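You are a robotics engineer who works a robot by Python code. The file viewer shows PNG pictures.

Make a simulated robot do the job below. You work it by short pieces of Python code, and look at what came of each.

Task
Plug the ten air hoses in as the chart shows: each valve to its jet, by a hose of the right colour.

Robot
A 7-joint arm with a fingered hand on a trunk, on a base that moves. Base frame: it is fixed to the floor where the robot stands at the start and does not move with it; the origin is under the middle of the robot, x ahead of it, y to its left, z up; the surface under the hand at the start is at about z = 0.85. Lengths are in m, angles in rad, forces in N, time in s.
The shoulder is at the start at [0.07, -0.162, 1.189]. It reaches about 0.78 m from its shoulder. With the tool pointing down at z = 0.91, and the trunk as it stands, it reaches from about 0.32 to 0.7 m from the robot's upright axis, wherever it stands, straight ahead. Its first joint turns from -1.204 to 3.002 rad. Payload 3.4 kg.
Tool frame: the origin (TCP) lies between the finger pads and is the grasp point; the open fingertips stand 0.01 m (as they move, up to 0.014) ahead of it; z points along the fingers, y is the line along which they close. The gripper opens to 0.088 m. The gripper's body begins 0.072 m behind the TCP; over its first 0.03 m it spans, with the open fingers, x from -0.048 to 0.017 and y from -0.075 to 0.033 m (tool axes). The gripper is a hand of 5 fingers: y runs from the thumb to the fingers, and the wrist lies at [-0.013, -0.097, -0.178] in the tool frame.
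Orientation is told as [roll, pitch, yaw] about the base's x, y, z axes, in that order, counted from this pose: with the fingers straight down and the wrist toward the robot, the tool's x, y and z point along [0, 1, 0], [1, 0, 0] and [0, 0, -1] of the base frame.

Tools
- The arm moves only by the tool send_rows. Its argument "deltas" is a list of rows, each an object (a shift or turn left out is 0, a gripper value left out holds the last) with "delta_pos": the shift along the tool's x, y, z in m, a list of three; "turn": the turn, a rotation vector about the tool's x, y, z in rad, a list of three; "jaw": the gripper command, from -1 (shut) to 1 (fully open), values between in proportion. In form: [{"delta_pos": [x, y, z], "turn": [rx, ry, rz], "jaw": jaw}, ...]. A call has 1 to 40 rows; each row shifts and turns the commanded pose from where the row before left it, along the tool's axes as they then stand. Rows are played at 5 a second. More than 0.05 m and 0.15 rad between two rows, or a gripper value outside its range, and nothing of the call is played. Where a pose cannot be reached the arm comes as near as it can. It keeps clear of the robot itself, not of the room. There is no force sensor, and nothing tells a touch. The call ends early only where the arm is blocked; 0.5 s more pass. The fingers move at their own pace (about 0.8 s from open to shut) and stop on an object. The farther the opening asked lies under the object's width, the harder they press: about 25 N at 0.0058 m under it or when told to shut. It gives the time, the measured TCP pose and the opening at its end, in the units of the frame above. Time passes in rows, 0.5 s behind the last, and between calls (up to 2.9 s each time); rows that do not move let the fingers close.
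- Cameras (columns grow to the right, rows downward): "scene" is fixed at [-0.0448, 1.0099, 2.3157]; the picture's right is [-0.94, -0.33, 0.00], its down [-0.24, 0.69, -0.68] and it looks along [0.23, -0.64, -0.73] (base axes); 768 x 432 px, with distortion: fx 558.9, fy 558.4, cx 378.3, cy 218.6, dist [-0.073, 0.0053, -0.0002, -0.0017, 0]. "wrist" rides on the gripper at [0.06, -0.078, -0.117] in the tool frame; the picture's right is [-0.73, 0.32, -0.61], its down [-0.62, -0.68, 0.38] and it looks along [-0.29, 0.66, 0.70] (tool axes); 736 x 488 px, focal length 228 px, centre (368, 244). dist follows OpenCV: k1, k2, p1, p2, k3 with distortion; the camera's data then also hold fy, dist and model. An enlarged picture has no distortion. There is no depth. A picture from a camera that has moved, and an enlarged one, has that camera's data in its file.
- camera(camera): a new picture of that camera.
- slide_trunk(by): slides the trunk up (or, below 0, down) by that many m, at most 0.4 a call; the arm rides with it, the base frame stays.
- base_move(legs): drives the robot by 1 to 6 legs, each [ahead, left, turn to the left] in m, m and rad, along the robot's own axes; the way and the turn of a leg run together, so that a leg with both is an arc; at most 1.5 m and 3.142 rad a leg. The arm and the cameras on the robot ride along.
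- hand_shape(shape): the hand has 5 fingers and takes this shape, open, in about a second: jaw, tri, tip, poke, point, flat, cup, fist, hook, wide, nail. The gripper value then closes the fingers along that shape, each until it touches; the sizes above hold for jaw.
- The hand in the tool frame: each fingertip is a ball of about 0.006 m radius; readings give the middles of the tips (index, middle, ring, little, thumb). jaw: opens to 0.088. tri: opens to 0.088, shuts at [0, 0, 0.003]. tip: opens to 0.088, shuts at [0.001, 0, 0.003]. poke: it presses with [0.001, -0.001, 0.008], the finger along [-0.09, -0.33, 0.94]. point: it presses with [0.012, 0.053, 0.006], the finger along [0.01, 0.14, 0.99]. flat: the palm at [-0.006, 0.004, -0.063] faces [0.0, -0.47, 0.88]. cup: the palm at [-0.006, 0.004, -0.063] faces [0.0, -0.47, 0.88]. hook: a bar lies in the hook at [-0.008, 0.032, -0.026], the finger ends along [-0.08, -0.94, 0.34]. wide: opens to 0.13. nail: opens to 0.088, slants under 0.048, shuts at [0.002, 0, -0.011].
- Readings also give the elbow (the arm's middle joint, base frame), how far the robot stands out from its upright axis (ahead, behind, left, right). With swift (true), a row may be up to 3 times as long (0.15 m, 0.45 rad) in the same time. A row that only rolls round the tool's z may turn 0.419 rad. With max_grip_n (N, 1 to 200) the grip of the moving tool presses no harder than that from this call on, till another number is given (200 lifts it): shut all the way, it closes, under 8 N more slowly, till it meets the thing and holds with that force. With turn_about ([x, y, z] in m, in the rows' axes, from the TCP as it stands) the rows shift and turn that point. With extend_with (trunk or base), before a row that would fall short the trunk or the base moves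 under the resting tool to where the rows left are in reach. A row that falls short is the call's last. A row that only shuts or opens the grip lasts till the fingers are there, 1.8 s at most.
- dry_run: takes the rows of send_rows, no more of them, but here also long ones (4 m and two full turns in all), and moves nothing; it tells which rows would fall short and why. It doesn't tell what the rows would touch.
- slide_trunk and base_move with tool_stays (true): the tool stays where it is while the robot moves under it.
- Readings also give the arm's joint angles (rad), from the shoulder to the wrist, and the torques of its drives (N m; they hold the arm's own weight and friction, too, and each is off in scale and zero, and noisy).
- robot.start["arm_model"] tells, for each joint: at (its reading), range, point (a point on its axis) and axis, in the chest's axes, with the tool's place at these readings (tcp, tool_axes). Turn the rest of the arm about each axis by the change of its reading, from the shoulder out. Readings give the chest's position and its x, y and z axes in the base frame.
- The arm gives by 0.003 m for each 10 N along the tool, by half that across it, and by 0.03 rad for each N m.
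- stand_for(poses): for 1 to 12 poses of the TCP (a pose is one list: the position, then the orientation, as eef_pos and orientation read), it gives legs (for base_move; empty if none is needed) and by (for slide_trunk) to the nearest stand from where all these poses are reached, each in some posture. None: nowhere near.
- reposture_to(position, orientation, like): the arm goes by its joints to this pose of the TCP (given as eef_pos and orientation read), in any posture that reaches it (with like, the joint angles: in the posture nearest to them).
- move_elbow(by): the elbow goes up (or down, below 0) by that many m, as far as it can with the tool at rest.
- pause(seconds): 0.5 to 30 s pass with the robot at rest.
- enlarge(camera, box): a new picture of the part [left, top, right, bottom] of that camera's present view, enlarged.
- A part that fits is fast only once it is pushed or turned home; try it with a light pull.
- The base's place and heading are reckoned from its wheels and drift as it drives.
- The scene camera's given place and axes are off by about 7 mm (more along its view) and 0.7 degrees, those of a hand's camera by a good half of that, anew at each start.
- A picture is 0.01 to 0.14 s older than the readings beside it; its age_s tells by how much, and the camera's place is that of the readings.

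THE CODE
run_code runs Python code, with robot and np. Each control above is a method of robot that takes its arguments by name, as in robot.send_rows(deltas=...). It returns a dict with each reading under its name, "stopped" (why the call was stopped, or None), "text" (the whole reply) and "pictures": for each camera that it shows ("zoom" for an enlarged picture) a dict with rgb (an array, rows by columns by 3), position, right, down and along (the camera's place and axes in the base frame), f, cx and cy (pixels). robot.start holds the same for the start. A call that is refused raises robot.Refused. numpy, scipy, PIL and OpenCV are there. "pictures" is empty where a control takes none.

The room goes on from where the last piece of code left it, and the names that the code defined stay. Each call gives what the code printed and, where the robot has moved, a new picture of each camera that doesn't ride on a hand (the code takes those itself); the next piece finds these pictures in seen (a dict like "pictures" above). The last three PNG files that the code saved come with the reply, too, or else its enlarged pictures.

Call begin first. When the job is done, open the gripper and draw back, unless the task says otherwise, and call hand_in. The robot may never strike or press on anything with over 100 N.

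Request:
begin()

```text
The code runs in /workdir/runs/start0.
time_s: 0.0
eef_pos: [0.426, -0.3443, 1.1447]
orientation: [0.003, -0.001, 0.002]
grip_width: 0.0878
shape: jaw
fingertips: [[0.0043, 0.0489, 0.0023], [-0.009, 0.0494, 0.0025], [-0.0234, 0.0498, -0.0002], [-0.036, 0.0481, -0.016], [-0.0005, -0.0499, 0.001]]
joint angles: [0.061, 1.833, 0.237, 2.039, -1.531, 1.152, -2.578]
joint torques: [4.67, 10.07, 7.12, -2.26, -0.22, -0.59, -0.07]
elbow: [0.0946, -0.4589, 1.2765]
trunk travel left (down, up): [-0.675, 0.265]
robot x, y, heading: [0.0016, 0.0029, -0.001]
stands out: [0.49, 0.261, 0.261, 0.532]
chest position: [-0.001, -0.0032, 1.189]
chest axes: [[1.0, 0.0, -0.0001], [0.0, 1.0, 0.0023], [0.0001, -0.0023, 1.0]]
at 0 s; pictures: scene
```

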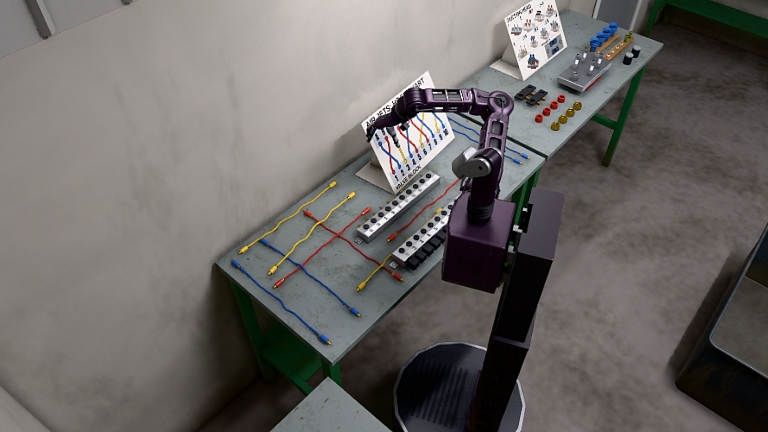

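```python
from PIL import Image
import json
print({k:v for k,v in robot.start.items() if k not in ('pictures','text')})
def save(p,name):
    Image.fromarray(p['rgb']).save(name)
def meta(p): return {k:v for k,v in p.items() if k!='rgb'}
print(meta(robot.start['pictures']['scene']))
r=robot.camera(camera='wrist'); p=r['pictures']['wrist']; save(p,'w.png'); print(meta(p))
r=robot.enlarge(camera='scene',box=[340,60,480,200]); save(r['pictures']['zoom'],'z1.png'); print(meta(r['pictures']['zoom']))
r=robot.enlarge(camera='scene',box=[210,140,490,370]); save(r['pictures']['zoom'],'z2.png')
```

```text
{'stopped': None, 'time_s': 0.0, 'eef_pos': [0.426, -0.3443, 1.1447], 'orientation': [0.003, -0.001, 0.002], 'grip_width': 0.0878, 'shape': 'jaw', 'fingertips': [[0.0043, 0.0489, 0.0023], [-0.009, 0.0494, 0.0025], [-0.0234, 0.0498, -0.0002], [-0.036, 0.0481, -0.016], [-0.0005, -0.0499, 0.001]], 'joint angles': [0.061, 1.833, 0.237, 2.039, -1.531, 1.152, -2.578], 'joint torques': [4.67, 10.07, 7.12, -2.26, -0.22, -0.59, -0.07], 'elbow': [0.0946, -0.4589, 1.2765], 'trunk travel left (down, up)': [-0.675, 0.265], 'robot x, y, heading': [0.0016, 0.0029, -0.001], 'stands out': [0.49, 0.261, 0.261, 0.532], 'chest position': [-0.001, -0.0032, 1.189], 'chest axes': [[1.0, 0.0, -0.0001], [0.0, 1.0, 0.0023], [0.0001, -0.0023, 1.0]], 'arm_model': {'at': [0.06074, 1.83242, 0.23771, 2.03854, -1.53083, 1.15192, -2.57733], 'range': [[-1.15192, 2.96706], [-0.40143, 2.56563], [-2.56563, 2.56563], [0.03491, 2.51327], [-2.86234, 2.86234], [-1.41372, 1.41372], [-3.00197, 3.00197]], 'point': [[0.0699, -0.0923, 0.0002], [0.0699, -0.1589, 0.0004], [0.0685, -0.2483, 0.0245], [0.0923, -0.4554, 0.089], [0.1761, -0.4382, 0.1108], [0.3289, -0.3512, 0.1353], [0.362, -0.3513, 0.0914]], 'axis': [[0.0, -1.0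, 0.0023], [-0.9982, -0.0001, -0.0608], [-0.0157, -0.9654, 0.2604], [-0.2922, 0.2535, 0.9222], [0.8606, 0.4902, 0.1379], [-0.4285, 0.8434, -0.3243], [0.6016, -0.0015, -0.7988]], 'slides': [False, False, False, False, False, False, False], 'tcp': [0.4257, -0.339, -0.0426], 'tool_axes': [[-0.0015, 1.0, -0.0031], [1.0, 0.0015, -0.0003], [-0.0003, -0.0031, -1.0]]}}
{'position': array([-0.0448,  1.0099,  2.3157]), 'right': array([-0.9433, -0.3319,  0.    ]), 'down': array([-0.243 ,  0.6906, -0.6812]), 'along': array([ 0.2261, -0.6426, -0.7321]), 'f': 558.9, 'cx': 378.3, 'cy': 218.6, 'fy': 558.4, 'dist': array([-0.073 ,  0.0053, -0.0002, -0.0017,  0.    ]), 'model': 'radial', 'age_s': 0.038}
{'position': array([ 0.3475, -0.2856,  1.2608]), 'right': array([ 0.3251, -0.7265,  0.6054]), 'down': array([-0.6803, -0.6244, -0.384 ]), 'along': array([ 0.6569, -0.2871, -0.6972]), 'f': 228.4, 'cx': 368.0, 'cy': 244.0, 'age_s': 0.026}
{'position': array([-0.0448,  1.0099,  2.3157]), 'right': array([-0.9433, -0.3319,  0.    ]), 'down': array([-0.243 ,  0.6906, -0.6812]), 'along': array([ 0.2261, -0.6426, -0.7321]), 'f': 1719.0, 'cx': 285.0, 'cy': 492.5, 'age_s': 0.038}
at 0 s; pictures: w.png, z1.png, z2.png
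```

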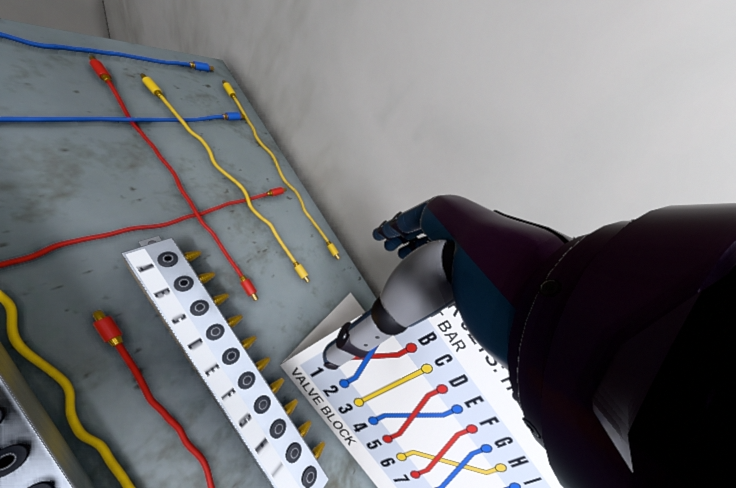

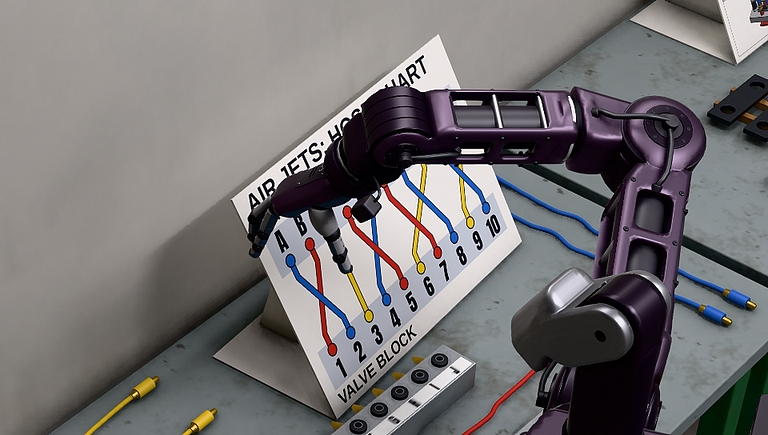

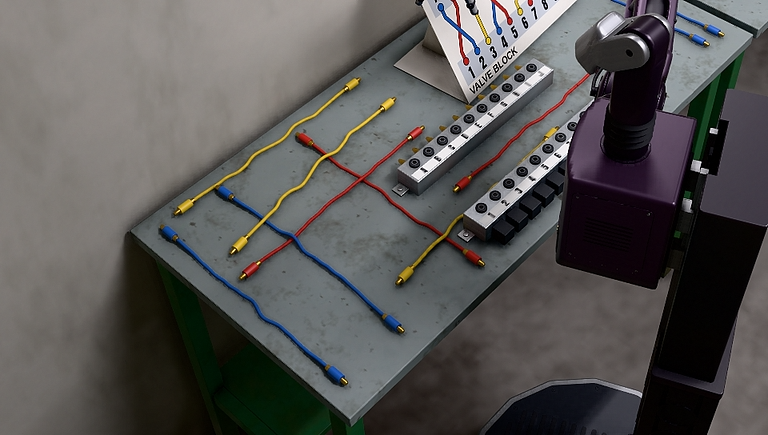

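```python
import cv2, time
from scipy.spatial.transform import Rotation as Rot
np.set_printoptions(precision=4,suppress=True,linewidth=160)
R0=np.array([[0,1,0],[1,0,0],[0,0,-1.]]).T
def ori2R(o): return Rot.from_euler('xyz',o).as_matrix()@R0
def R2ori(R): return Rot.from_matrix(R@R0.T).as_euler('xyz')
def proj(p,X):
    X=np.atleast_2d(np.array(X,float))-p['position']
    x=X@p['right']; y=X@p['down']; z=X@p['along']
    x=x/z;y=y/z
    if 'dist' in p and p.get('dist') is not None:
        k1,k2,p1,p2,k3=p['dist']; r2=x*x+y*y; f=1+k1*r2+k2*r2**2+k3*r2**3
        x,y=x*f+2*p1*x*y+p2*(r2+2*x*x), y*f+p1*(r2+2*y*y)+2*p2*x*y
    uv=np.c_[p['f']*x+p['cx'],p.get('fy',p['f'])*y+p['cy']]
    uv[z<=0]=-1e4
    return uv
def ray(p,uv):
    u,v=uv
    x=(u-p['cx'])/p['f']; y=(v-p['cy'])/p.get('fy',p['f'])
    if 'dist' in p and p.get('dist') is not None:
        x,y=cv2.undistortPoints(np.array([[[x,y]]],float),np.eye(3),np.array(p['dist']))[0,0]
    d=p['along']+x*p['right']+y*p['down']
    return d/np.linalg.norm(d)
def onz(p,uv,z):
    d=ray(p,uv); return p['position']+d*(z-p['position'][2])/d[2]
def tri(obs):
    A=np.zeros((3,3));b=np.zeros(3)
    for p,uv in obs:
        d=ray(p,uv);M=np.eye(3)-np.outer(d,d);A+=M;b+=M@p['position']
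    X=np.linalg.solve(A,b)
    return X,[np.round(proj(p,X)[0]-uv,1) for p,uv in obs]
def topview(p,z,xr,yr,res=0.001,grid=0.05,label=True):
    xs=np.arange(xr[1],xr[0],-res); ys=np.arange(yr[1],yr[0],-res)
    X,Y=np.meshgrid(xs,ys,indexing='ij')
    uv=proj(p,np.c_[X.ravel(),Y.ravel(),np.full(X.size,z)]).astype(np.float32)
    im=cv2.remap(p['rgb'],uv[:,0].reshape(X.shape),uv[:,1].reshape(X.shape),cv2.INTER_CUBIC)
    im=np.ascontiguousarray(im)
    if grid:
        ov=im.copy()
        for x in np.arange(np.ceil(xr[0]/grid),np.floor(xr[1]/grid)+1)*grid:
            r=int(round((xr[1]-x)/res)); cv2.line(ov,(0,r),(im.shape[1],r),(0,255,0),1)
        for y in np.arange(np.ceil(yr[0]/grid),np.floor(yr[1]/grid)+1)*grid:
            c=int(round((yr[1]-y)/res)); cv2.line(ov,(c,0),(c,im.shape[0]),(0,255,0),1)
        im=cv2.addWeighted(ov,0.25,im,0.75,0)
        for x in np.arange(np.ceil(xr[0]/grid),np.floor(xr[1]/grid)+1)*grid:
            r=int(round((xr[1]-x)/res)); cv2.putText(im,'%.2f'%x,(0,r-2),0,0.4,(255,255,0),1)
        for y in np.arange(np.ceil(yr[0]/grid),np.floor(yr[1]/grid)+1)*grid:
            c=int(round((yr[1]-y)/res)); cv2.putText(im,'%.2f'%y,(c-15,12),0,0.35,(255,255,0),1)
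    return im
def sv(im,name): Image.fromarray(im).save(name)
r=robot.enlarge(camera='scene',box=[200,90,560,380]); pz=r['pictures']['zoom']
sv(topview(pz,0.85,(0.15,0.95),(-1.0,0.5),0.00125,0.1),'top.png')
```

```text
at 0 s; pictures: top.png
```

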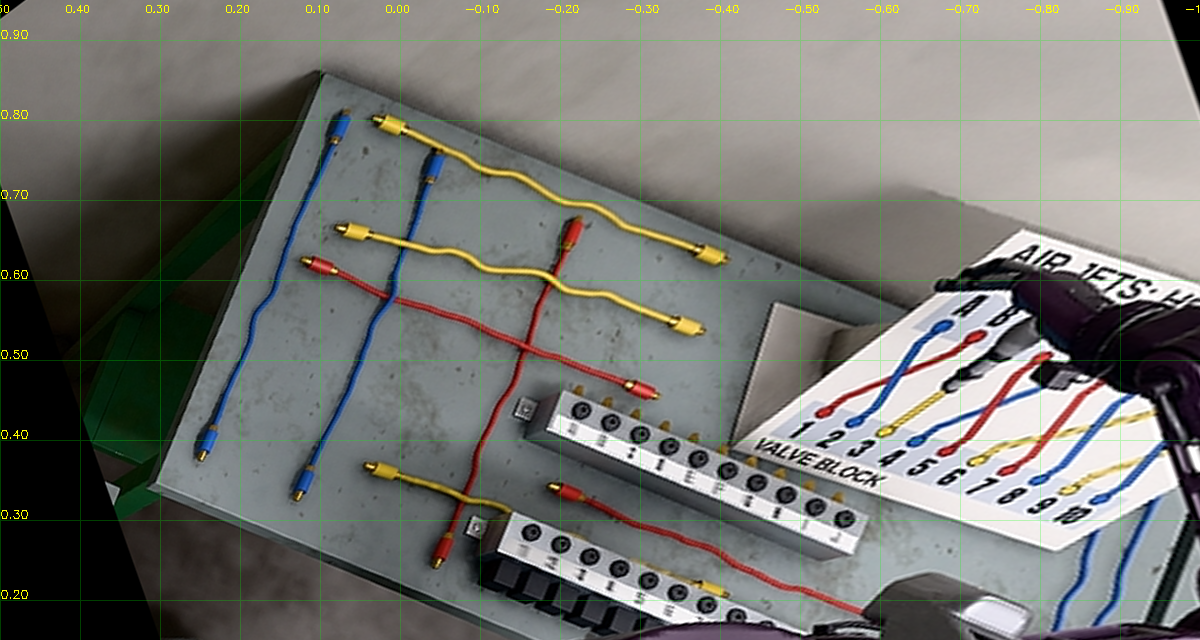

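```python
S={'r':robot.start}
def upd(r):
    if 'eef_pos' in r: S['r']=r
    return r
def pose():
    r=S['r']; return np.array(r['eef_pos']),ori2R(r['orientation'])
def wr():
    r=robot.camera(camera='wrist'); return r['pictures']['wrist']
def zoom(cam,box):
    r=robot.enlarge(camera=cam,box=[int(round(b)) for b in box]); return r['pictures']['zoom']
def tile(ims,n=2,w=None):
    if w: ims=[cv2.resize(i,(w,int(i.shape[0]*w/i.shape[1])),interpolation=cv2.INTER_AREA) for i in ims]
    H=max(i.shape[0] for i in ims);W=max(i.shape[1] for i in ims)
    out=np.zeros((H*((len(ims)+n-1)//n),W*n,3),np.uint8)
    for k,i in enumerate(ims): out[k//n*H:k//n*H+i.shape[0],k%n*W:k%n*W+i.shape[1]]=i
    return out
ims=[];ims2=[]
for sh in ['tri','tip','nail']:
    r=upd(robot.hand_shape(shape=sh)); print(sh,'open',r['grip_width'],r['fingertips'])
    for j in (-0.3,-0.6):
        r=upd(robot.send_rows(deltas=[{'jaw':j}])); print(sh,j,r['grip_width'],r['fingertips'])
    ims.append(zoom('wrist',[250,170,490,390])['rgb']); ims2.append(zoom('scene',[355,85,435,155])['rgb'])
print(r['text'])
sv(tile(ims,3,520),'a.png'); sv(tile(ims2,3,520),'b.png')
```

```text
tri open 0.0863 [[0.007, 0.0492, 0.0024], [-0.0069, 0.0499, 0.003], [-0.0208, -0.0056, -0.0425], [-0.0313, -0.0069, -0.0459], [-0.0005, -0.0499, 0.001]]
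tri -0.3 0.0307 [[0.0083, 0.0211, 0.0031], [-0.0073, 0.0207, 0.0034], [-0.0199, -0.0058, -0.0472], [-0.0315, -0.0072, -0.0517], [0.0001, -0.0217, 0.0027]]
tri -0.6 0.0176 [[0.0077, 0.0131, 0.0016], [-0.0084, 0.0122, 0.0018], [-0.0207, -0.0058, -0.0474], [-0.0314, -0.0073, -0.053], [-0.0004, -0.009, 0.001]]
tip open 0.0778 [[0.0017, 0.0492, 0.0016], [-0.007, -0.0032, -0.0376], [-0.0208, -0.0056, -0.046], [-0.0312, -0.0071, -0.0516], [0.0001, -0.0499, 0.0001]]
tip -0.3 0.0286 [[0.0015, 0.0209, 0.0027], [-0.0076, -0.0025, -0.0389], [-0.0208, -0.0056, -0.046], [-0.0312, -0.0071, -0.0516], [-0.0001, -0.0205, 0.0033]]
tip -0.6 0.0173 [[-0.0003, 0.0141, 0.0028], [-0.0076, -0.0025, -0.0389], [-0.0208, -0.0056, -0.046], [-0.0312, -0.0071, -0.0516], [0.0001, -0.0145, 0.0024]]
nail open 0.0803 [[-0.0007, 0.0472, 0.0026], [-0.0076, -0.0025, -0.0389], [-0.0208, -0.0056, -0.046], [-0.0312, -0.0071, -0.0516], [0.0003, -0.049, 0.0016]]
nail -0.3 0.03 [[0.0013, 0.0203, -0.0095], [-0.007, -0.0026, -0.0399], [-0.0213, -0.0061, -0.0477], [-0.0312, -0.0071, -0.0516], [0.001, -0.0223, -0.0115]]
nail -0.6 0.0182 [[0.0015, 0.0154, -0.0106], [-0.007, -0.0026, -0.0399], [-0.0213, -0.0061, -0.0477], [-0.0295, -0.0067, -0.0519], [0.0019, -0.0147, -0.0112]]
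time_s: 12.2
eef_pos: [0.426, -0.3422, 1.1449]
orientation: [0.004, -0.001, 0.002]
grip_width: 0.0182
shape: nail
fingertips: [[0.0015, 0.0154, -0.0106], [-0.007, -0.0026, -0.0399], [-0.0213, -0.0061, -0.0477], [-0.0295, -0.0067, -0.0519], [0.0019, -0.0147, -0.0112]]
joint angles: [0.059, 1.834, 0.239, 2.04, -1.529, 1.15, -2.574]
joint torques: [4.87, 9.84, 6.94, -2.39, -0.18, -0.53, -0.03]
elbow: [0.0933, -0.4588, 1.2783]
joints allow a turn about the tool's z of: [1.571, -0.175]
trunk travel left (down, up): [-0.675, 0.265]
robot x, y, heading: [0.0016, 0.0029, -0.001]
stands out: [0.476, 0.261, 0.261, 0.532]
chest position: [-0.001, -0.0032, 1.189]
chest axes: [[1.0, 0.0, -0.0001], [0.0, 1.0, 0.0023], [0.0001, -0.0023, 1.0]]
at 12 s; pictures: scene, a.png, b.png
```

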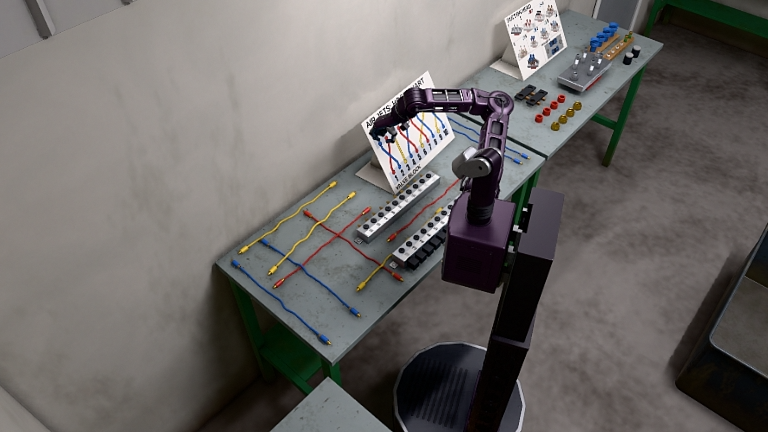

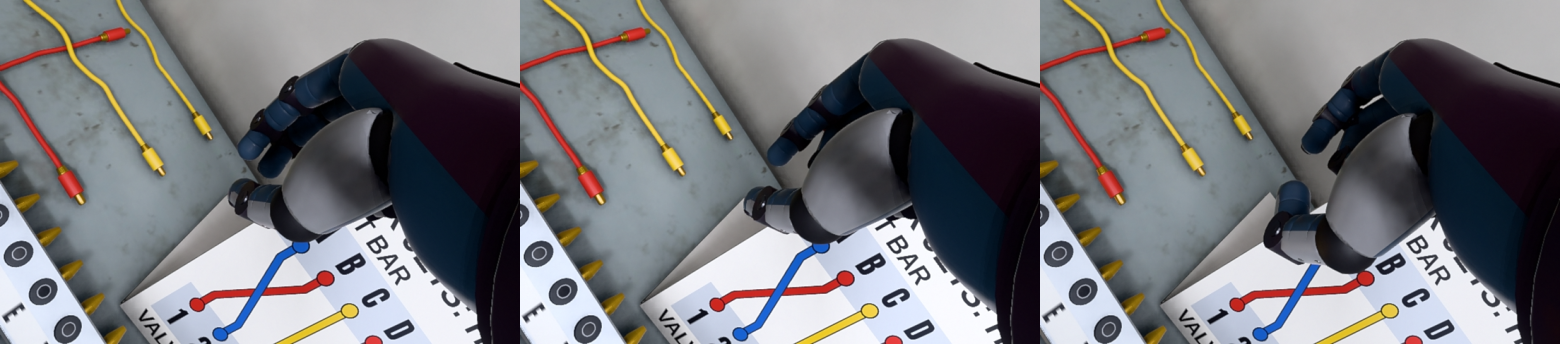

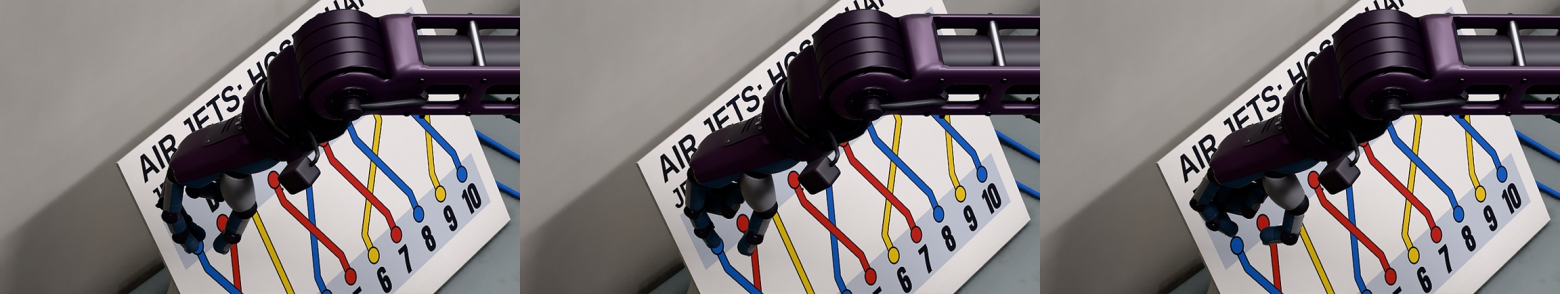

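```python
AM=robot.start['arm_model']
q0=np.array(AM['at']); QR=np.array(AM['range']); AP=np.array(AM['point']); AX=np.array(AM['axis']); AX/=np.linalg.norm(AX,axis=1)[:,None]
T0p=np.array(AM['tcp']); T0R=np.array(AM['tool_axes']).T
u_,s_,vt_=np.linalg.svd(T0R); T0R=u_@vt_
def rodr(a,t):
    K=np.array([[0,-a[2],a[1]],[a[2],0,-a[0]],[-a[1],a[0],0]]); return np.eye(3)+np.sin(t)*K+(1-np.cos(t))*K@K
def fk(q,full=False):
    R=np.eye(3);t=np.zeros(3);P=[];A=[]
    for i in range(7):
        P.append(R@AP[i]+t);A.append(R@AX[i])
        Ri=rodr(AX[i],q[i]-q0[i]); t=t+R@(AP[i]-Ri@AP[i]); R=R@Ri
    p=R@T0p+t;Rt=R@T0R
    if full: return p,Rt,np.array(P),np.array(A)
    return p,Rt
def chest(r=None):
    r=r or S['r']; return np.array(r['chest position']),np.array(r['chest axes']).T
def rv(R): return Rot.from_matrix(R).as_rotvec()
def rows_to(p0,Ra,p1,Rb,step=0.03,astep=0.12,nmin=1):
    d=p1-p0; w=rv(Ra.T@Rb)
    n=max(nmin,int(np.ceil(np.linalg.norm(d)/step)),int(np.ceil(np.linalg.norm(w)/astep)))
    rows=[];R=Ra.copy();dR=Rot.from_rotvec(w/n).as_matrix()
    for i in range(n):
        rows.append({'delta_pos':(R.T@d/n).tolist(),'turn':(w/n).tolist()}); R=R@dR
    return rows
def brief(r=None):
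    r=r or S['r']
    print('t',r['time_s'],'pos',r['eef_pos'],'ori',r['orientation'],'w',r['grip_width'],'q',r['joint angles'],'stop',r['stopped'])
def send(rows,**k):
    for i in range(0,len(rows),40):
        r=upd(robot.send_rows(deltas=rows[i:i+40],**k))
        if r['stopped']: print('STOPPED',r['stopped']); break
    return r
def goto(p1,Rb=None,step=0.03,astep=0.12,jaw=None,**k):
    p0,Ra=pose(); Rb=Ra if Rb is None else Rb
    rows=rows_to(p0,Ra,np.array(p1,float),Rb,step,astep)
    if jaw is not None: rows[0]['jaw']=jaw
    return send(rows,**k)
r=upd(robot.hand_shape(shape='tri'))
cp,cR=chest(); p,R=fk(np.array(r['joint angles'])); print(cp+cR@p,R2ori(cR@R))
p0,Ra=pose()
print(robot.dry_run(deltas=rows_to(p0,Ra,np.array([0.42,-0.05,1.15]),Ra))['text'])
r=goto([0.42,-0.05,1.15],ori2R([0,0,0])); print(r['text'])
p=wr(); save(p,'w.png')
save(zoom('scene',[350,60,480,200]),'z1.png')
```

```text
[ 0.4247 -0.3411  1.1456] [0.0016 0.0005 0.0013]
every row is in reach
fingertips at the last pose, as now bent (base frame): [[0.467, -0.045, 1.146], [0.467, -0.058, 1.145], [0.415, -0.072, 1.196], [0.414, -0.081, 1.201], [0.37, -0.051, 1.148]]
time_s: 15.9
eef_pos: [0.4188, -0.0505, 1.1492]
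orientation: [-0.001, 0.002, 0.0]
grip_width: 0.0869
shape: tri
fingertips: [[0.0065, 0.047, 0.0033], [-0.0073, 0.0499, 0.0029], [-0.0213, -0.0061, -0.0477], [-0.0295, -0.0067, -0.0519], [0.0003, -0.05, 0.0014]]
joint angles: [-0.717, 2.564, 1.164, 2.229, -1.607, 1.237, -1.52]
joint torques: [9.1, 2.22, 5.17, -3.71, -0.43, -0.15, -0.02]
elbow: [0.2564, -0.308, 1.3865]
joints allow a turn about the tool's z of: [0.0, -1.047]
trunk travel left (down, up): [-0.675, 0.265]
robot x, y, heading: [0.0016, 0.0029, -0.001]
stands out: [0.484, 0.261, 0.261, 0.379]
chest position: [0.0008, -0.0016, 1.1894]
chest axes: [[1.0, 0.0, -0.0002], [0.0, 1.0, 0.0017], [0.0002, -0.0017, 1.0]]
at 16 s; pictures: scene, w.png, z1.png
```

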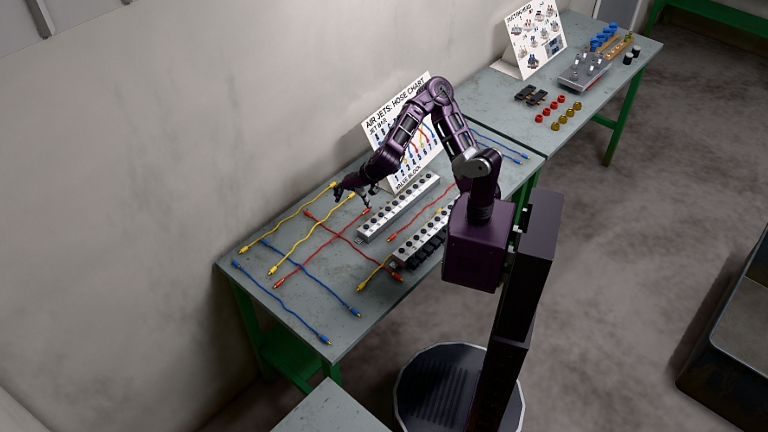

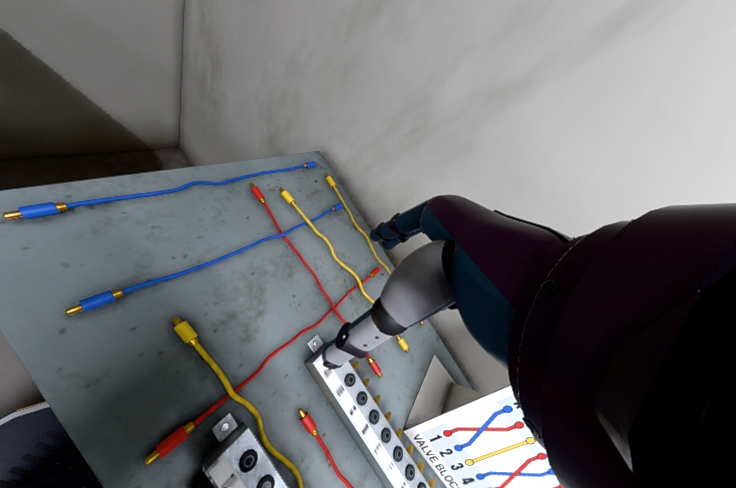

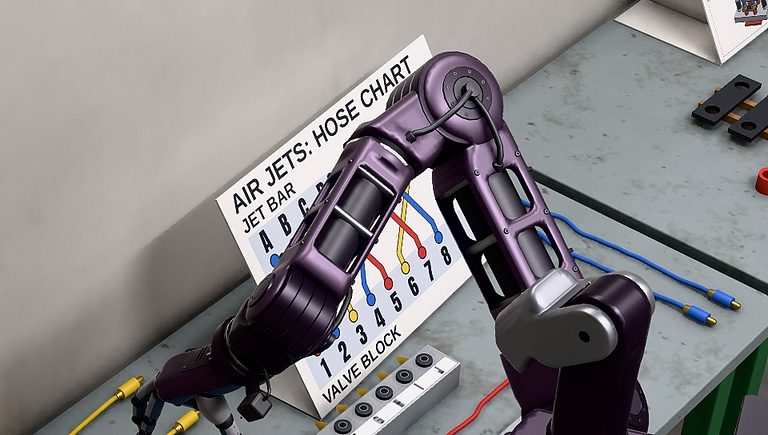

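```python
def snap(z=True):
    r=robot.camera(camera='wrist'); p=r['pictures']['wrist']
    p['pose']=pose(); p['q']=np.array(S['r']['joint angles']); p['tips']=np.array(S['r']['fingertips'])
    return p
V=[]
V.append(snap())
for pos,o in [([0.36,-0.25,1.08],[0,0.35,-0.4]),([0.27,-0.40,1.08],[0,0.45,-0.9])]:
    p0,Ra=pose()
    d=robot.dry_run(deltas=rows_to(p0,Ra,np.array(pos),ori2R(o))); print(d['text'][:300])
    if 'every row' in d['text']:
        r=goto(pos,ori2R(o)); brief(); V.append(snap())
for i,p in enumerate(V[1:]): save(p,'w%d.png'%i)
save(zoom('scene',[350,60,480,200]),'z1.png')
```

```text
every row is in reach
fingertips at the last pose, as now bent (base frame): [[0.404, -0.261, 1.062], [0.401, -0.275, 1.061], [0.363, -0.274, 1.127], [0.36, -0.282, 1.132], [0.318, -0.232, 1.097]]
t 18.0 pos [0.3619, -0.2486, 1.083] ori [0.0, 0.352, -0.398] w 0.0869 q [-0.257, 2.142, 0.368, 2.299, -1.408, 1.176, -1.805] stop None
every row is in reach
fingertips at the last pose, as now bent (base frame): [[0.3, -0.43, 1.055], [0.291, -0.44, 1.053], [0.262, -0.426, 1.123], [0.255, -0.433, 1.128], [0.241, -0.366, 1.098]]
t 19.9 pos [0.2657, -0.402, 1.0771] ori [0.0, 0.45, -0.898] w 0.0869 q [0.545, 2.227, -0.667, 2.203, -1.307, 1.161, -2.002] stop None
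at 20 s; pictures: scene, w0.png, w1.png, z1.png
```

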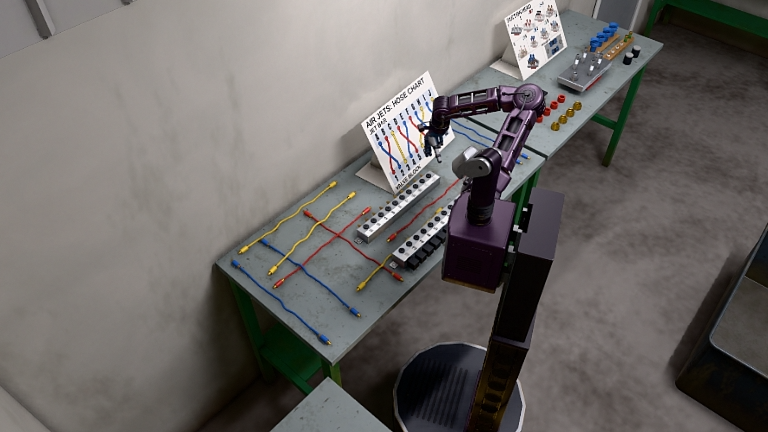

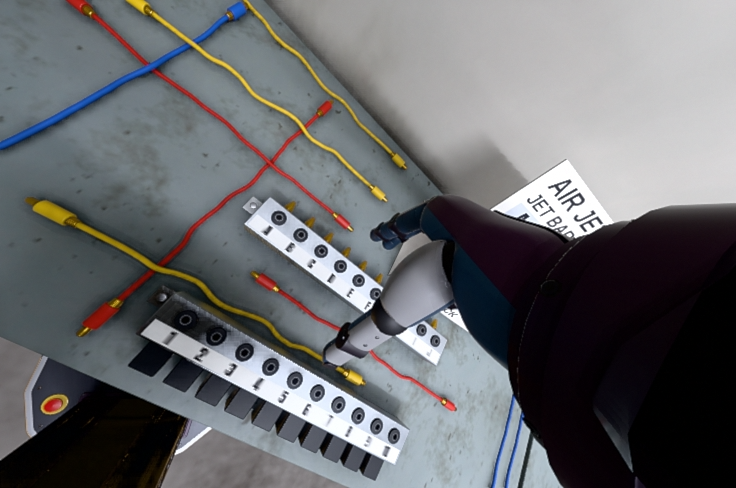

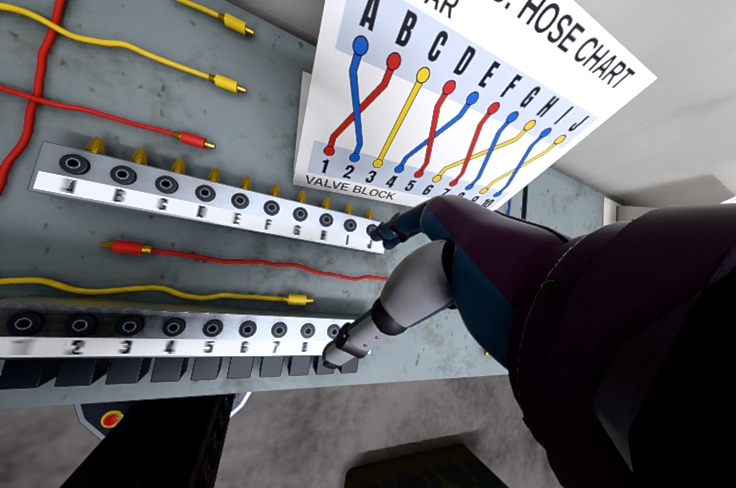

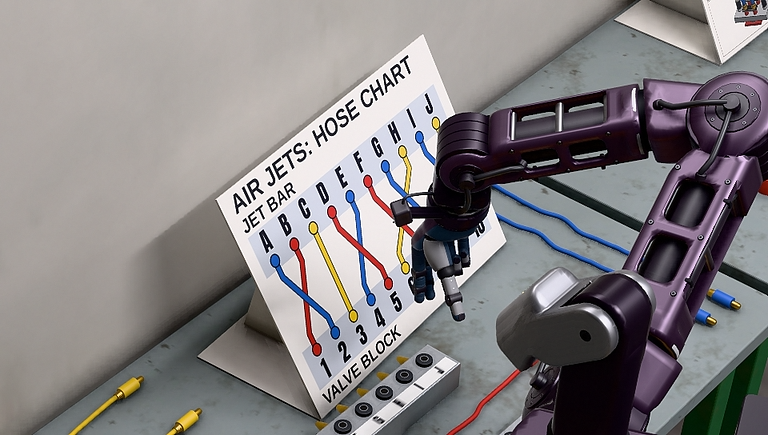

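```python
save(zoom('wrist',[290,0,630,226]),'z1.png')
za=zoom('wrist',[20,110,260,290]); save(za,'z2.png')
zb=zoom('wrist',[90,220,250,370]); save(zb,'z3.png'); print(meta(zb), zb['rgb'].shape)
```

```text
{'position': array([ 0.3006, -0.3501,  1.2142]), 'right': array([-0.2239, -0.8856,  0.4069]), 'down': array([-0.9735,  0.223 , -0.0503]), 'along': array([-0.0462, -0.4074, -0.9121]), 'f': 743.2, 'cx': 1012.2, 'cy': 78.1, 'age_s': 0.021} (488, 736, 3)
at 20 s; pictures: z1.png, z2.png, z3.png
```

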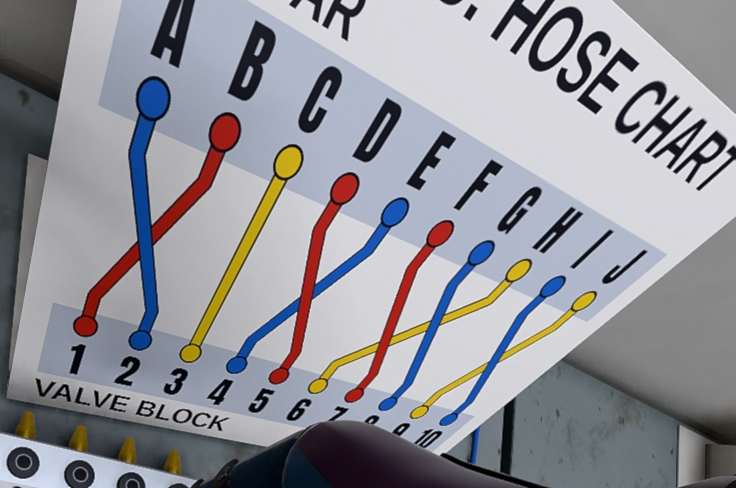

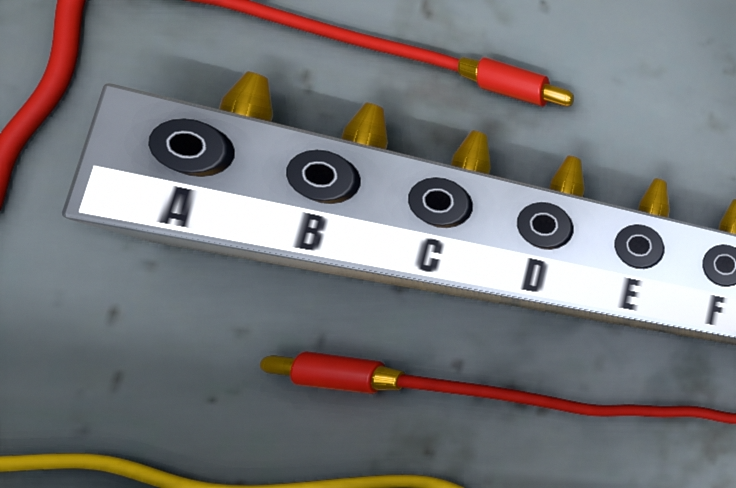

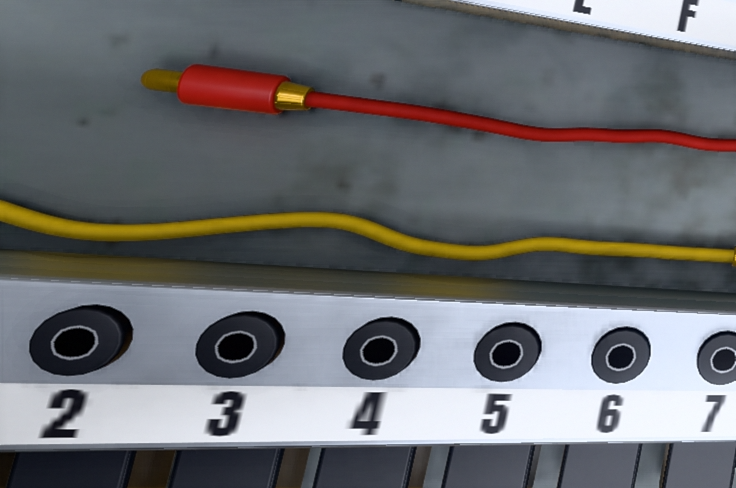

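```python
print('A',tri([(V[1],(279,218)),(V[2],(73,162))]))
print('B',tri([(V[1],(300,235)),(V[2],(122,173))]))
print('I',tri([(V[1],(422,330)),(V[2],(350,225))]))
print('1',tri([(V[1],(185,320)),(V[2],(25,323))]))
print('8',tri([(V[1],(359,415)),(V[2],(307,330))]))
print('red plug',tri([(V[1],(266,282)),(V[2],(128,248))]))
print('yellow plug',tri([(V[1],(354,377)),(V[2],(297,299))]))
print('yellow plug',tri([(V[1],(378,193)),(V[2],(226,83))]))
sv(topview(V[2],0.9,(0.1,0.6),(-0.6,0.0),0.0006,0.05),'top.png')
```

```text
A (array([ 0.4408, -0.1955,  0.8797]), [array([-0.2,  0.3]), array([-0. , -0.5])])
B (array([ 0.4263, -0.2299,  0.8778]), [array([-0.1,  0.2]), array([ 0. , -0.3])])
I (array([ 0.3205, -0.4757,  0.8841]), [array([-0.4,  0.8]), array([ 0.1, -1. ])])
1 (array([ 0.2909, -0.1308,  0.8759]), [array([-0.4,  0.5]), array([ 0.2, -0.7])])
8 (array([ 0.1901, -0.3778,  0.8857]), [array([-0.2,  0.8]), array([ 0. , -0.8])])
red plug (array([ 0.3495, -0.2053,  0.8447]), [array([-0.6,  1. ]), array([ 0.1, -1.3])])
yellow plug (array([ 0.2281, -0.3777,  0.8484]), [array([-0.2,  0.6]), array([ 0. , -0.7])])
yellow plug (array([ 0.5565, -0.3551,  0.8461]), [array([-0.5,  0.7]), array([-0. , -1.4])])
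at 20 s; pictures: top.png
```

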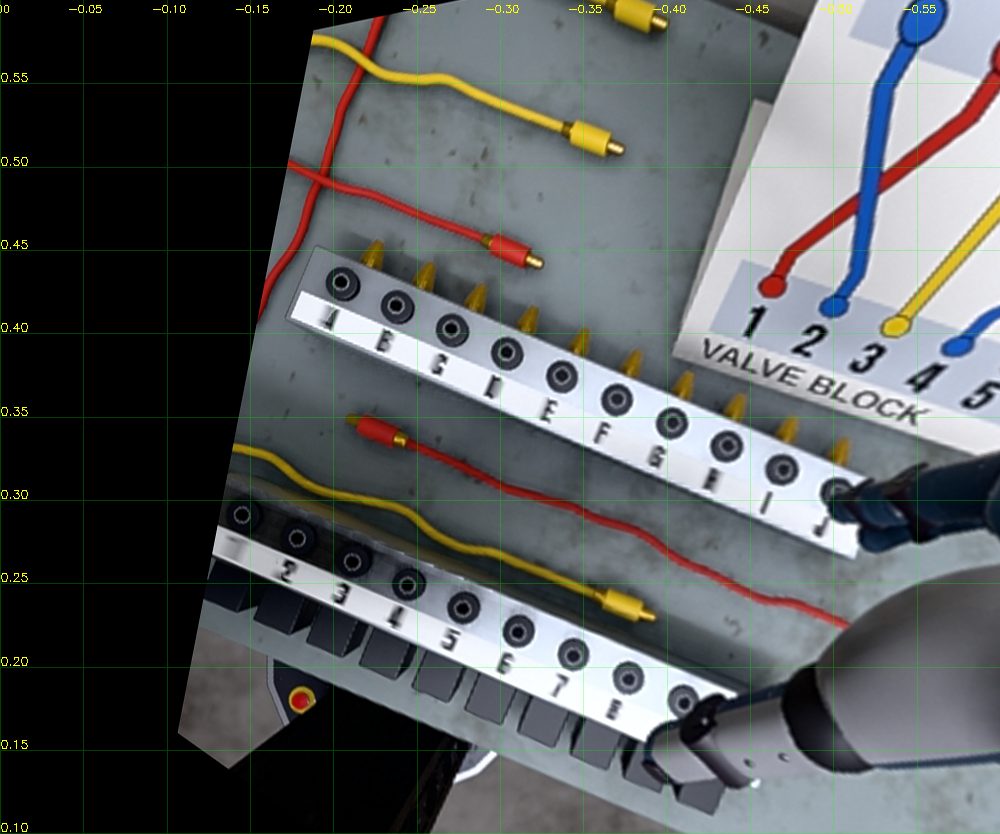

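```python
NAMES=[str(i) for i in range(1,11)]+list('ABCDEFGHIJ')
G=dict(x=0.291,y=-0.131,z=0.881,th=np.radians(-22.7),pitch=0.038,dx=0.163,dy=0.0,dz=0.0)
def Rz(t): return np.array([[np.cos(t),-np.sin(t),0],[np.sin(t),np.cos(t),0],[0,0,1]])
def sockT(G):
    return np.array([[0,-G['pitch']*i,0] for i in range(10)]+[[G['dx'],G['dy']-G['pitch']*i,G['dz']] for i in range(10)])
def socks(G): return sockT(G)@Rz(G['th']).T+np.array([G['x'],G['y'],G['z']])
def patch(p,C,half=0.02,res=0.0002,ex=np.array([1.,0,0]),ey=np.array([0,1.,0])):
    n=int(round(half/res)); g=np.arange(n,-n-1,-1)*res
    X,Y=np.meshgrid(g,g,indexing='ij')
    P=C+X.reshape(-1,1)*ex+Y.reshape(-1,1)*ey
    uv=proj(p,P).astype(np.float32)
    return cv2.remap(p['rgb'],uv[:,0].reshape(X.shape),uv[:,1].reshape(X.shape),cv2.INTER_LINEAR)
t=time.time(); zb=zoom('wrist',[150,290,273,371]); print(time.time()-t)
So=socks(G)
ims=[cv2.resize(patch(zb,So[i],0.02,0.0001),None,fx=1,fy=1) for i in (3,4,5)]
sv(tile(ims,3),'a.png')
for i in ims:
    g=i.mean(2); print(g[200,::8].astype(int))
```

```text
1.1027116775512695
[  0   0 146 151 151 152 154 156 154 156 157 155 154 152 151 130  21  21  22  23  22  25  94   2   3   2   2   2   2   2   2   2   2 111  43  34  35  36  37
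  40  24   5   2 164 174 175 175 178 180 181 182]
[182 183 183 185 186 186 186 185 188 189 189 190 190 190 191 191  25  31  32  31  32  32 153   5   5   4   4   3   3   4   5   5   3 149  56  46  47  47  49
  51  28   6 155 188 195 194 196 201 199 200 201]
[220 222 221 220 220 222 221 225 223 220 224 223 222 219 215 218  22  44  44  45  45  45  93 112   7   8   8   9   9   9  10  10   7 163  55  54  56  53  55
  56  35  11 217 232 232 235 237 237 236 235 237]
at 20 s; pictures: a.png
```

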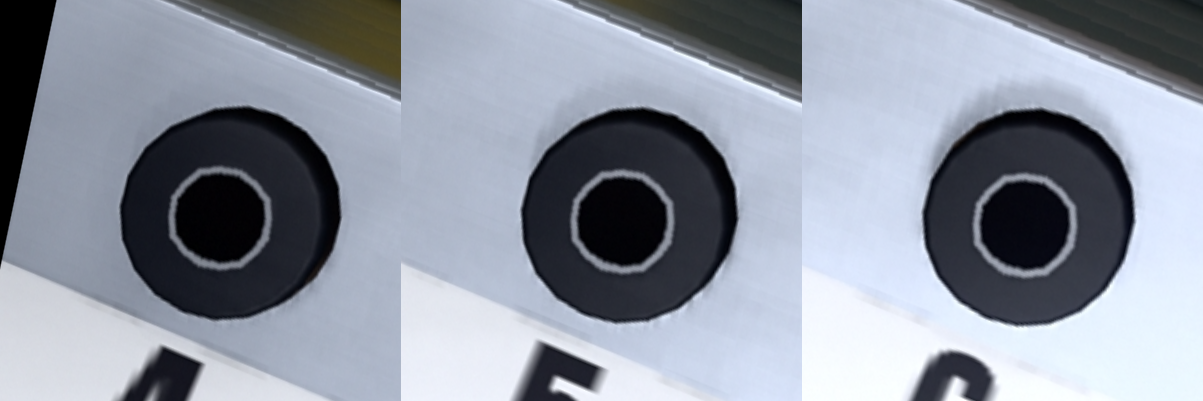

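```python
def ring_template(res,sig):
    n=int(0.0085/res); g=np.arange(-n,n+1)*res; X,Y=np.meshgrid(g,g); r=np.hypot(X,Y)
    T=np.where(r<0.0044,0.0,np.where(r<0.0052,1.0,0.25)).astype(np.float32)
    T=cv2.GaussianBlur(T,(0,0),max(0.5,sig/res),borderType=cv2.BORDER_REPLICATE)
    return T,(r<0.0082).astype(np.float32),n
def find_sock(p,C,search=0.009,res=0.0002):
    im=patch(p,C,search+0.0085,res).astype(np.float32).mean(2)
    dist=np.linalg.norm(C-p['position']); T,M,n=ring_template(res,0.7*dist/p['f'])
    cc=cv2.matchTemplate(im,T,cv2.TM_CCOEFF_NORMED,mask=M); cc=np.nan_to_num(cc,nan=0,posinf=0,neginf=0)
    i,j=np.unravel_index(cc.argmax(),cc.shape); sc=cc[i,j]
    if i in(0,cc.shape[0]-1) or j in (0,cc.shape[1]-1): return None,0
    di=0.5*(cc[i-1,j]-cc[i+1,j])/(cc[i-1,j]-2*cc[i,j]+cc[i+1,j]); dj=0.5*(cc[i,j-1]-cc[i,j+1])/(cc[i,j-1]-2*cc[i,j]+cc[i,j+1])
    c=(im.shape[0]-1)/2
    X=C+np.array([(c-(i+di+n))*res,(c-(j+dj+n))*res,0])
    return X,float(sc)
def camR(p): 
    R=np.array([p['right'],p['down'],p['along']]).T
    u,s,vt=np.linalg.svd(R); return u@vt
def norm_uv(p,X):
    uv=proj(p,X)[0]; return np.array([(uv[0]-p['cx'])/p['f'],(uv[1]-p['cy'])/p['f']])
def hand_mask_pt(uv):
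    poly=np.array([[736,195],[560,225],[450,190],[420,195],[365,225],[372,260],[375,290],[315,355],[335,378],[440,320],[505,375],[530,488],[736,488]],np.float32)
    return cv2.pointPolygonTest(poly,(float(uv[0]),float(uv[1])),False)>=0
def survey(So,idx=range(20),W=184,H=122,thr=0.6,fix=None,search=0.009):
    p=snap(); pf=fix(p) if fix else p
    uv=proj(pf,So); todo=[i for i in idx if 12<uv[i,0]<724 and 12<uv[i,1]<476 and not hand_mask_pt(uv[i])]
    obs={}
    while todo:
        best=None
        for i in todo:
            for ox in (18,W/2,W-18):
                for oy in (18,H/2,H-18):
                    l=np.clip(uv[i,0]-ox,0,736-W);t=np.clip(uv[i,1]-oy,0,488-H)
                    ins=[k for k in todo if l+11<uv[k,0]<l+W-11 and t+11<uv[k,1]<t+H-11]
                    if best is None or len(ins)>len(best[0]): best=(ins,l,t)
        ins,l,t=best
        if not ins: break
        z=zoom('wrist',[l,t,l+W,t+H]); z['pose']=p['pose']; z=fix(z) if fix else z
        for k in ins:
            todo.remove(k); X,sc=find_sock(z,So[k],search)
            if X is not None and sc>thr: obs[k]=(norm_uv(z,X),sc,X-So[k])
    p['obs']=obs
    return p
CV=[]
t=time.time(); p=survey(So); CV.append(p); print(time.time()-t)
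for k,(n,sc,d) in sorted(p['obs'].items()): print(NAMES[k],round(sc,2),np.round(d*1000,1))
# nominal camera in tool
pt,Rt=p['pose']; print(Rt.T@(p['position']-pt), Rt.T@camR(p))
pt,Rt=V[0]['pose']; print(Rt.T@(V[0]['position']-pt), Rt.T@camR(V[0]))
pt,Rt=V[1]['pose']; print(Rt.T@(V[1]['position']-pt), Rt.T@camR(V[1]))
```

```text
5.295375823974609
1 0.94 [-0.8 -1.8  0. ]
2 0.94 [-1.1 -1.8  0. ]
3 0.94 [-1.4 -1.9  0. ]
4 0.95 [-1.7 -1.9  0. ]
5 0.96 [-2.  -2.1  0. ]
6 0.96 [-2.4 -2.2  0. ]
7 0.96 [-2.8 -2.4  0. ]
8 0.95 [-3.2 -2.7  0. ]
9 0.87 [-3.6 -2.9  0. ]
A 0.95 [-3.  -1.8  0. ]
B 0.96 [-3.2 -1.8  0. ]
C 0.96 [-3.4 -1.9  0. ]
D 0.95 [-3.7 -2.1  0. ]
E 0.94 [-3.9 -2.2  0. ]
F 0.94 [-4.2 -2.5  0. ]
G 0.94 [-4.5 -2.7  0. ]
H 0.96 [-4.8 -3.   0. ]
I 0.95 [-5.2 -3.4  0. ]
[ 0.0596 -0.0766 -0.1153] [[-0.727  -0.6224 -0.29  ]
 [ 0.321  -0.6814  0.6577]
 [-0.607   0.385   0.6952]]
[ 0.0584 -0.0768 -0.1163] [[-0.7251 -0.6242 -0.291 ]
 [ 0.3225 -0.6811  0.6574]
 [-0.6085  0.3828  0.6951]]
[ 0.0585 -0.0782 -0.1154] [[-0.7261 -0.6238 -0.2892]
 [ 0.3227 -0.6805  0.6579]
 [-0.6072  0.3844  0.6954]]
at 20 s; pictures: 044_zoom.png, 045_zoom.png, 046_zoom.png
```

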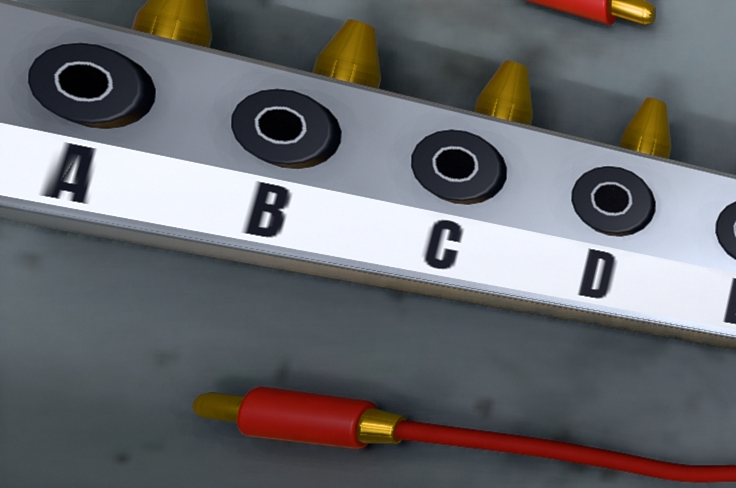

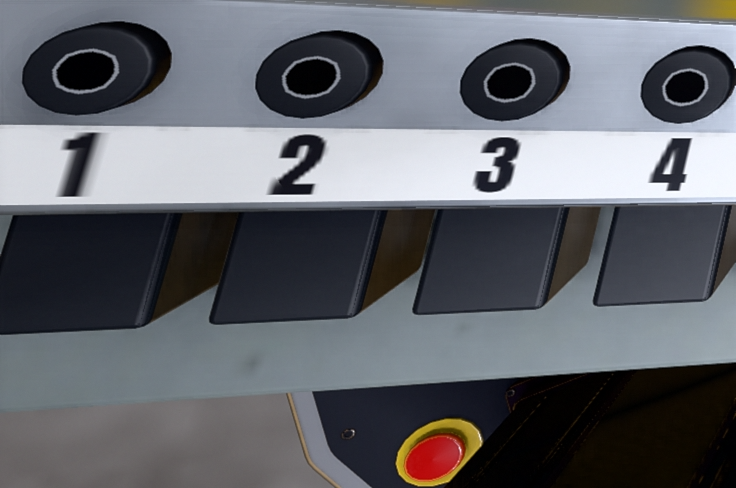

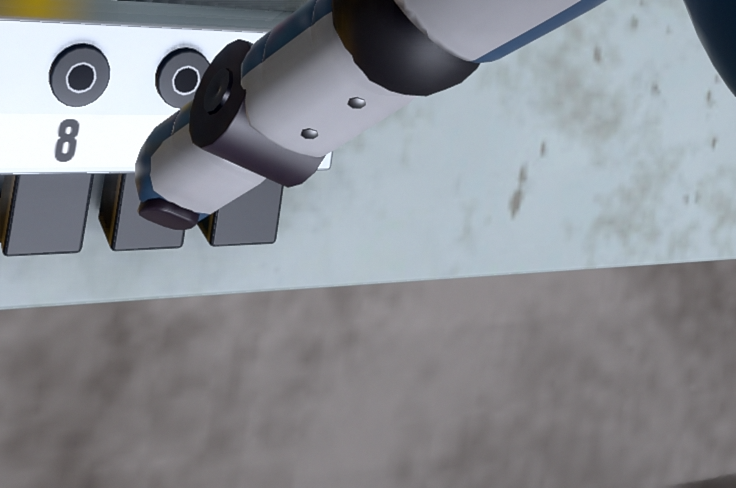

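```python
def T2B(v,G_=None):
    g=G_ or G; return Rz(g['th'])@np.array(v,float)+np.array([g['x'],g['y'],g['z']])
def B2T(v,G_=None):
    g=G_ or G; return (np.array(v,float)-np.array([g['x'],g['y'],g['z']]))@Rz(g['th'])
def try_goto(pos,R,**k):
    p0,Ra=pose(); rows=rows_to(p0,Ra,np.array(pos),R)
    d=robot.dry_run(deltas=rows)
    if 'every row is in reach' not in d['text']:
        print('NO:',d['text'][:400]); return None
    return goto(pos,R,**k)
def blank(): sv(np.zeros((8,8,3),np.uint8),'n.png')
G.update(x=0.290,y=-0.1325)
So=socks(G)
th=G['th']
for posT,o in [([0.09,-0.25,0.12],[-0.5,0.3,th]),([0.10,-0.2,0.12],[-0.7,0.0,th-0.5]),([0.10,-0.12,0.12],[-0.3,0.2,th-0.9]),([0.10,-0.15,0.15],[0.0,0.4,th+0.3]),([0.10,-0.28,0.15],[-0.4,0.4,th+0.6])]:
    r=try_goto(T2B(posT),ori2R(o))
    if r is None: continue
    brief(); p=survey(So,search=0.011); CV.append(p); print(len(p['obs']))
sv(tile([p['rgb'] for p in CV[1:]],3,490),'a.png')
```

```text
t 22.0 pos [0.2796, -0.3951, 1.0014] ori [-0.497, 0.299, -0.4] w 0.0869 q [0.0, 2.147, -0.393, 2.471, -2.025, 1.183, -1.936] stop None
11
t 23.8 pos [0.3065, -0.3579, 0.9979] ori [-0.701, -0.001, -0.896] w 0.0869 q [-0.698, 2.567, 0.113, 2.388, -1.785, 1.408, -1.094] stop None
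3
t 26.2 pos [0.3356, -0.2855, 1.0031] ori [-0.301, 0.198, -1.296] w 0.0869 q [-0.607, 2.436, 0.288, 2.286, -1.456, 1.285, -0.887] stop None
9
t 28.7 pos [0.322, -0.307, 1.0317] ori [0.002, 0.394, -0.094] w 0.0869 q [0.099, 1.969, -0.169, 2.337, -1.515, 1.082, -2.299] stop None
17
t 30.3 pos [0.2727, -0.4311, 1.0309] ori [-0.403, 0.404, 0.205] w 0.0869 q [0.48, 2.204, -0.782, 2.353, -1.747, 0.866, -2.962] stop None
16
at 30 s; pictures: scene, a.png
```

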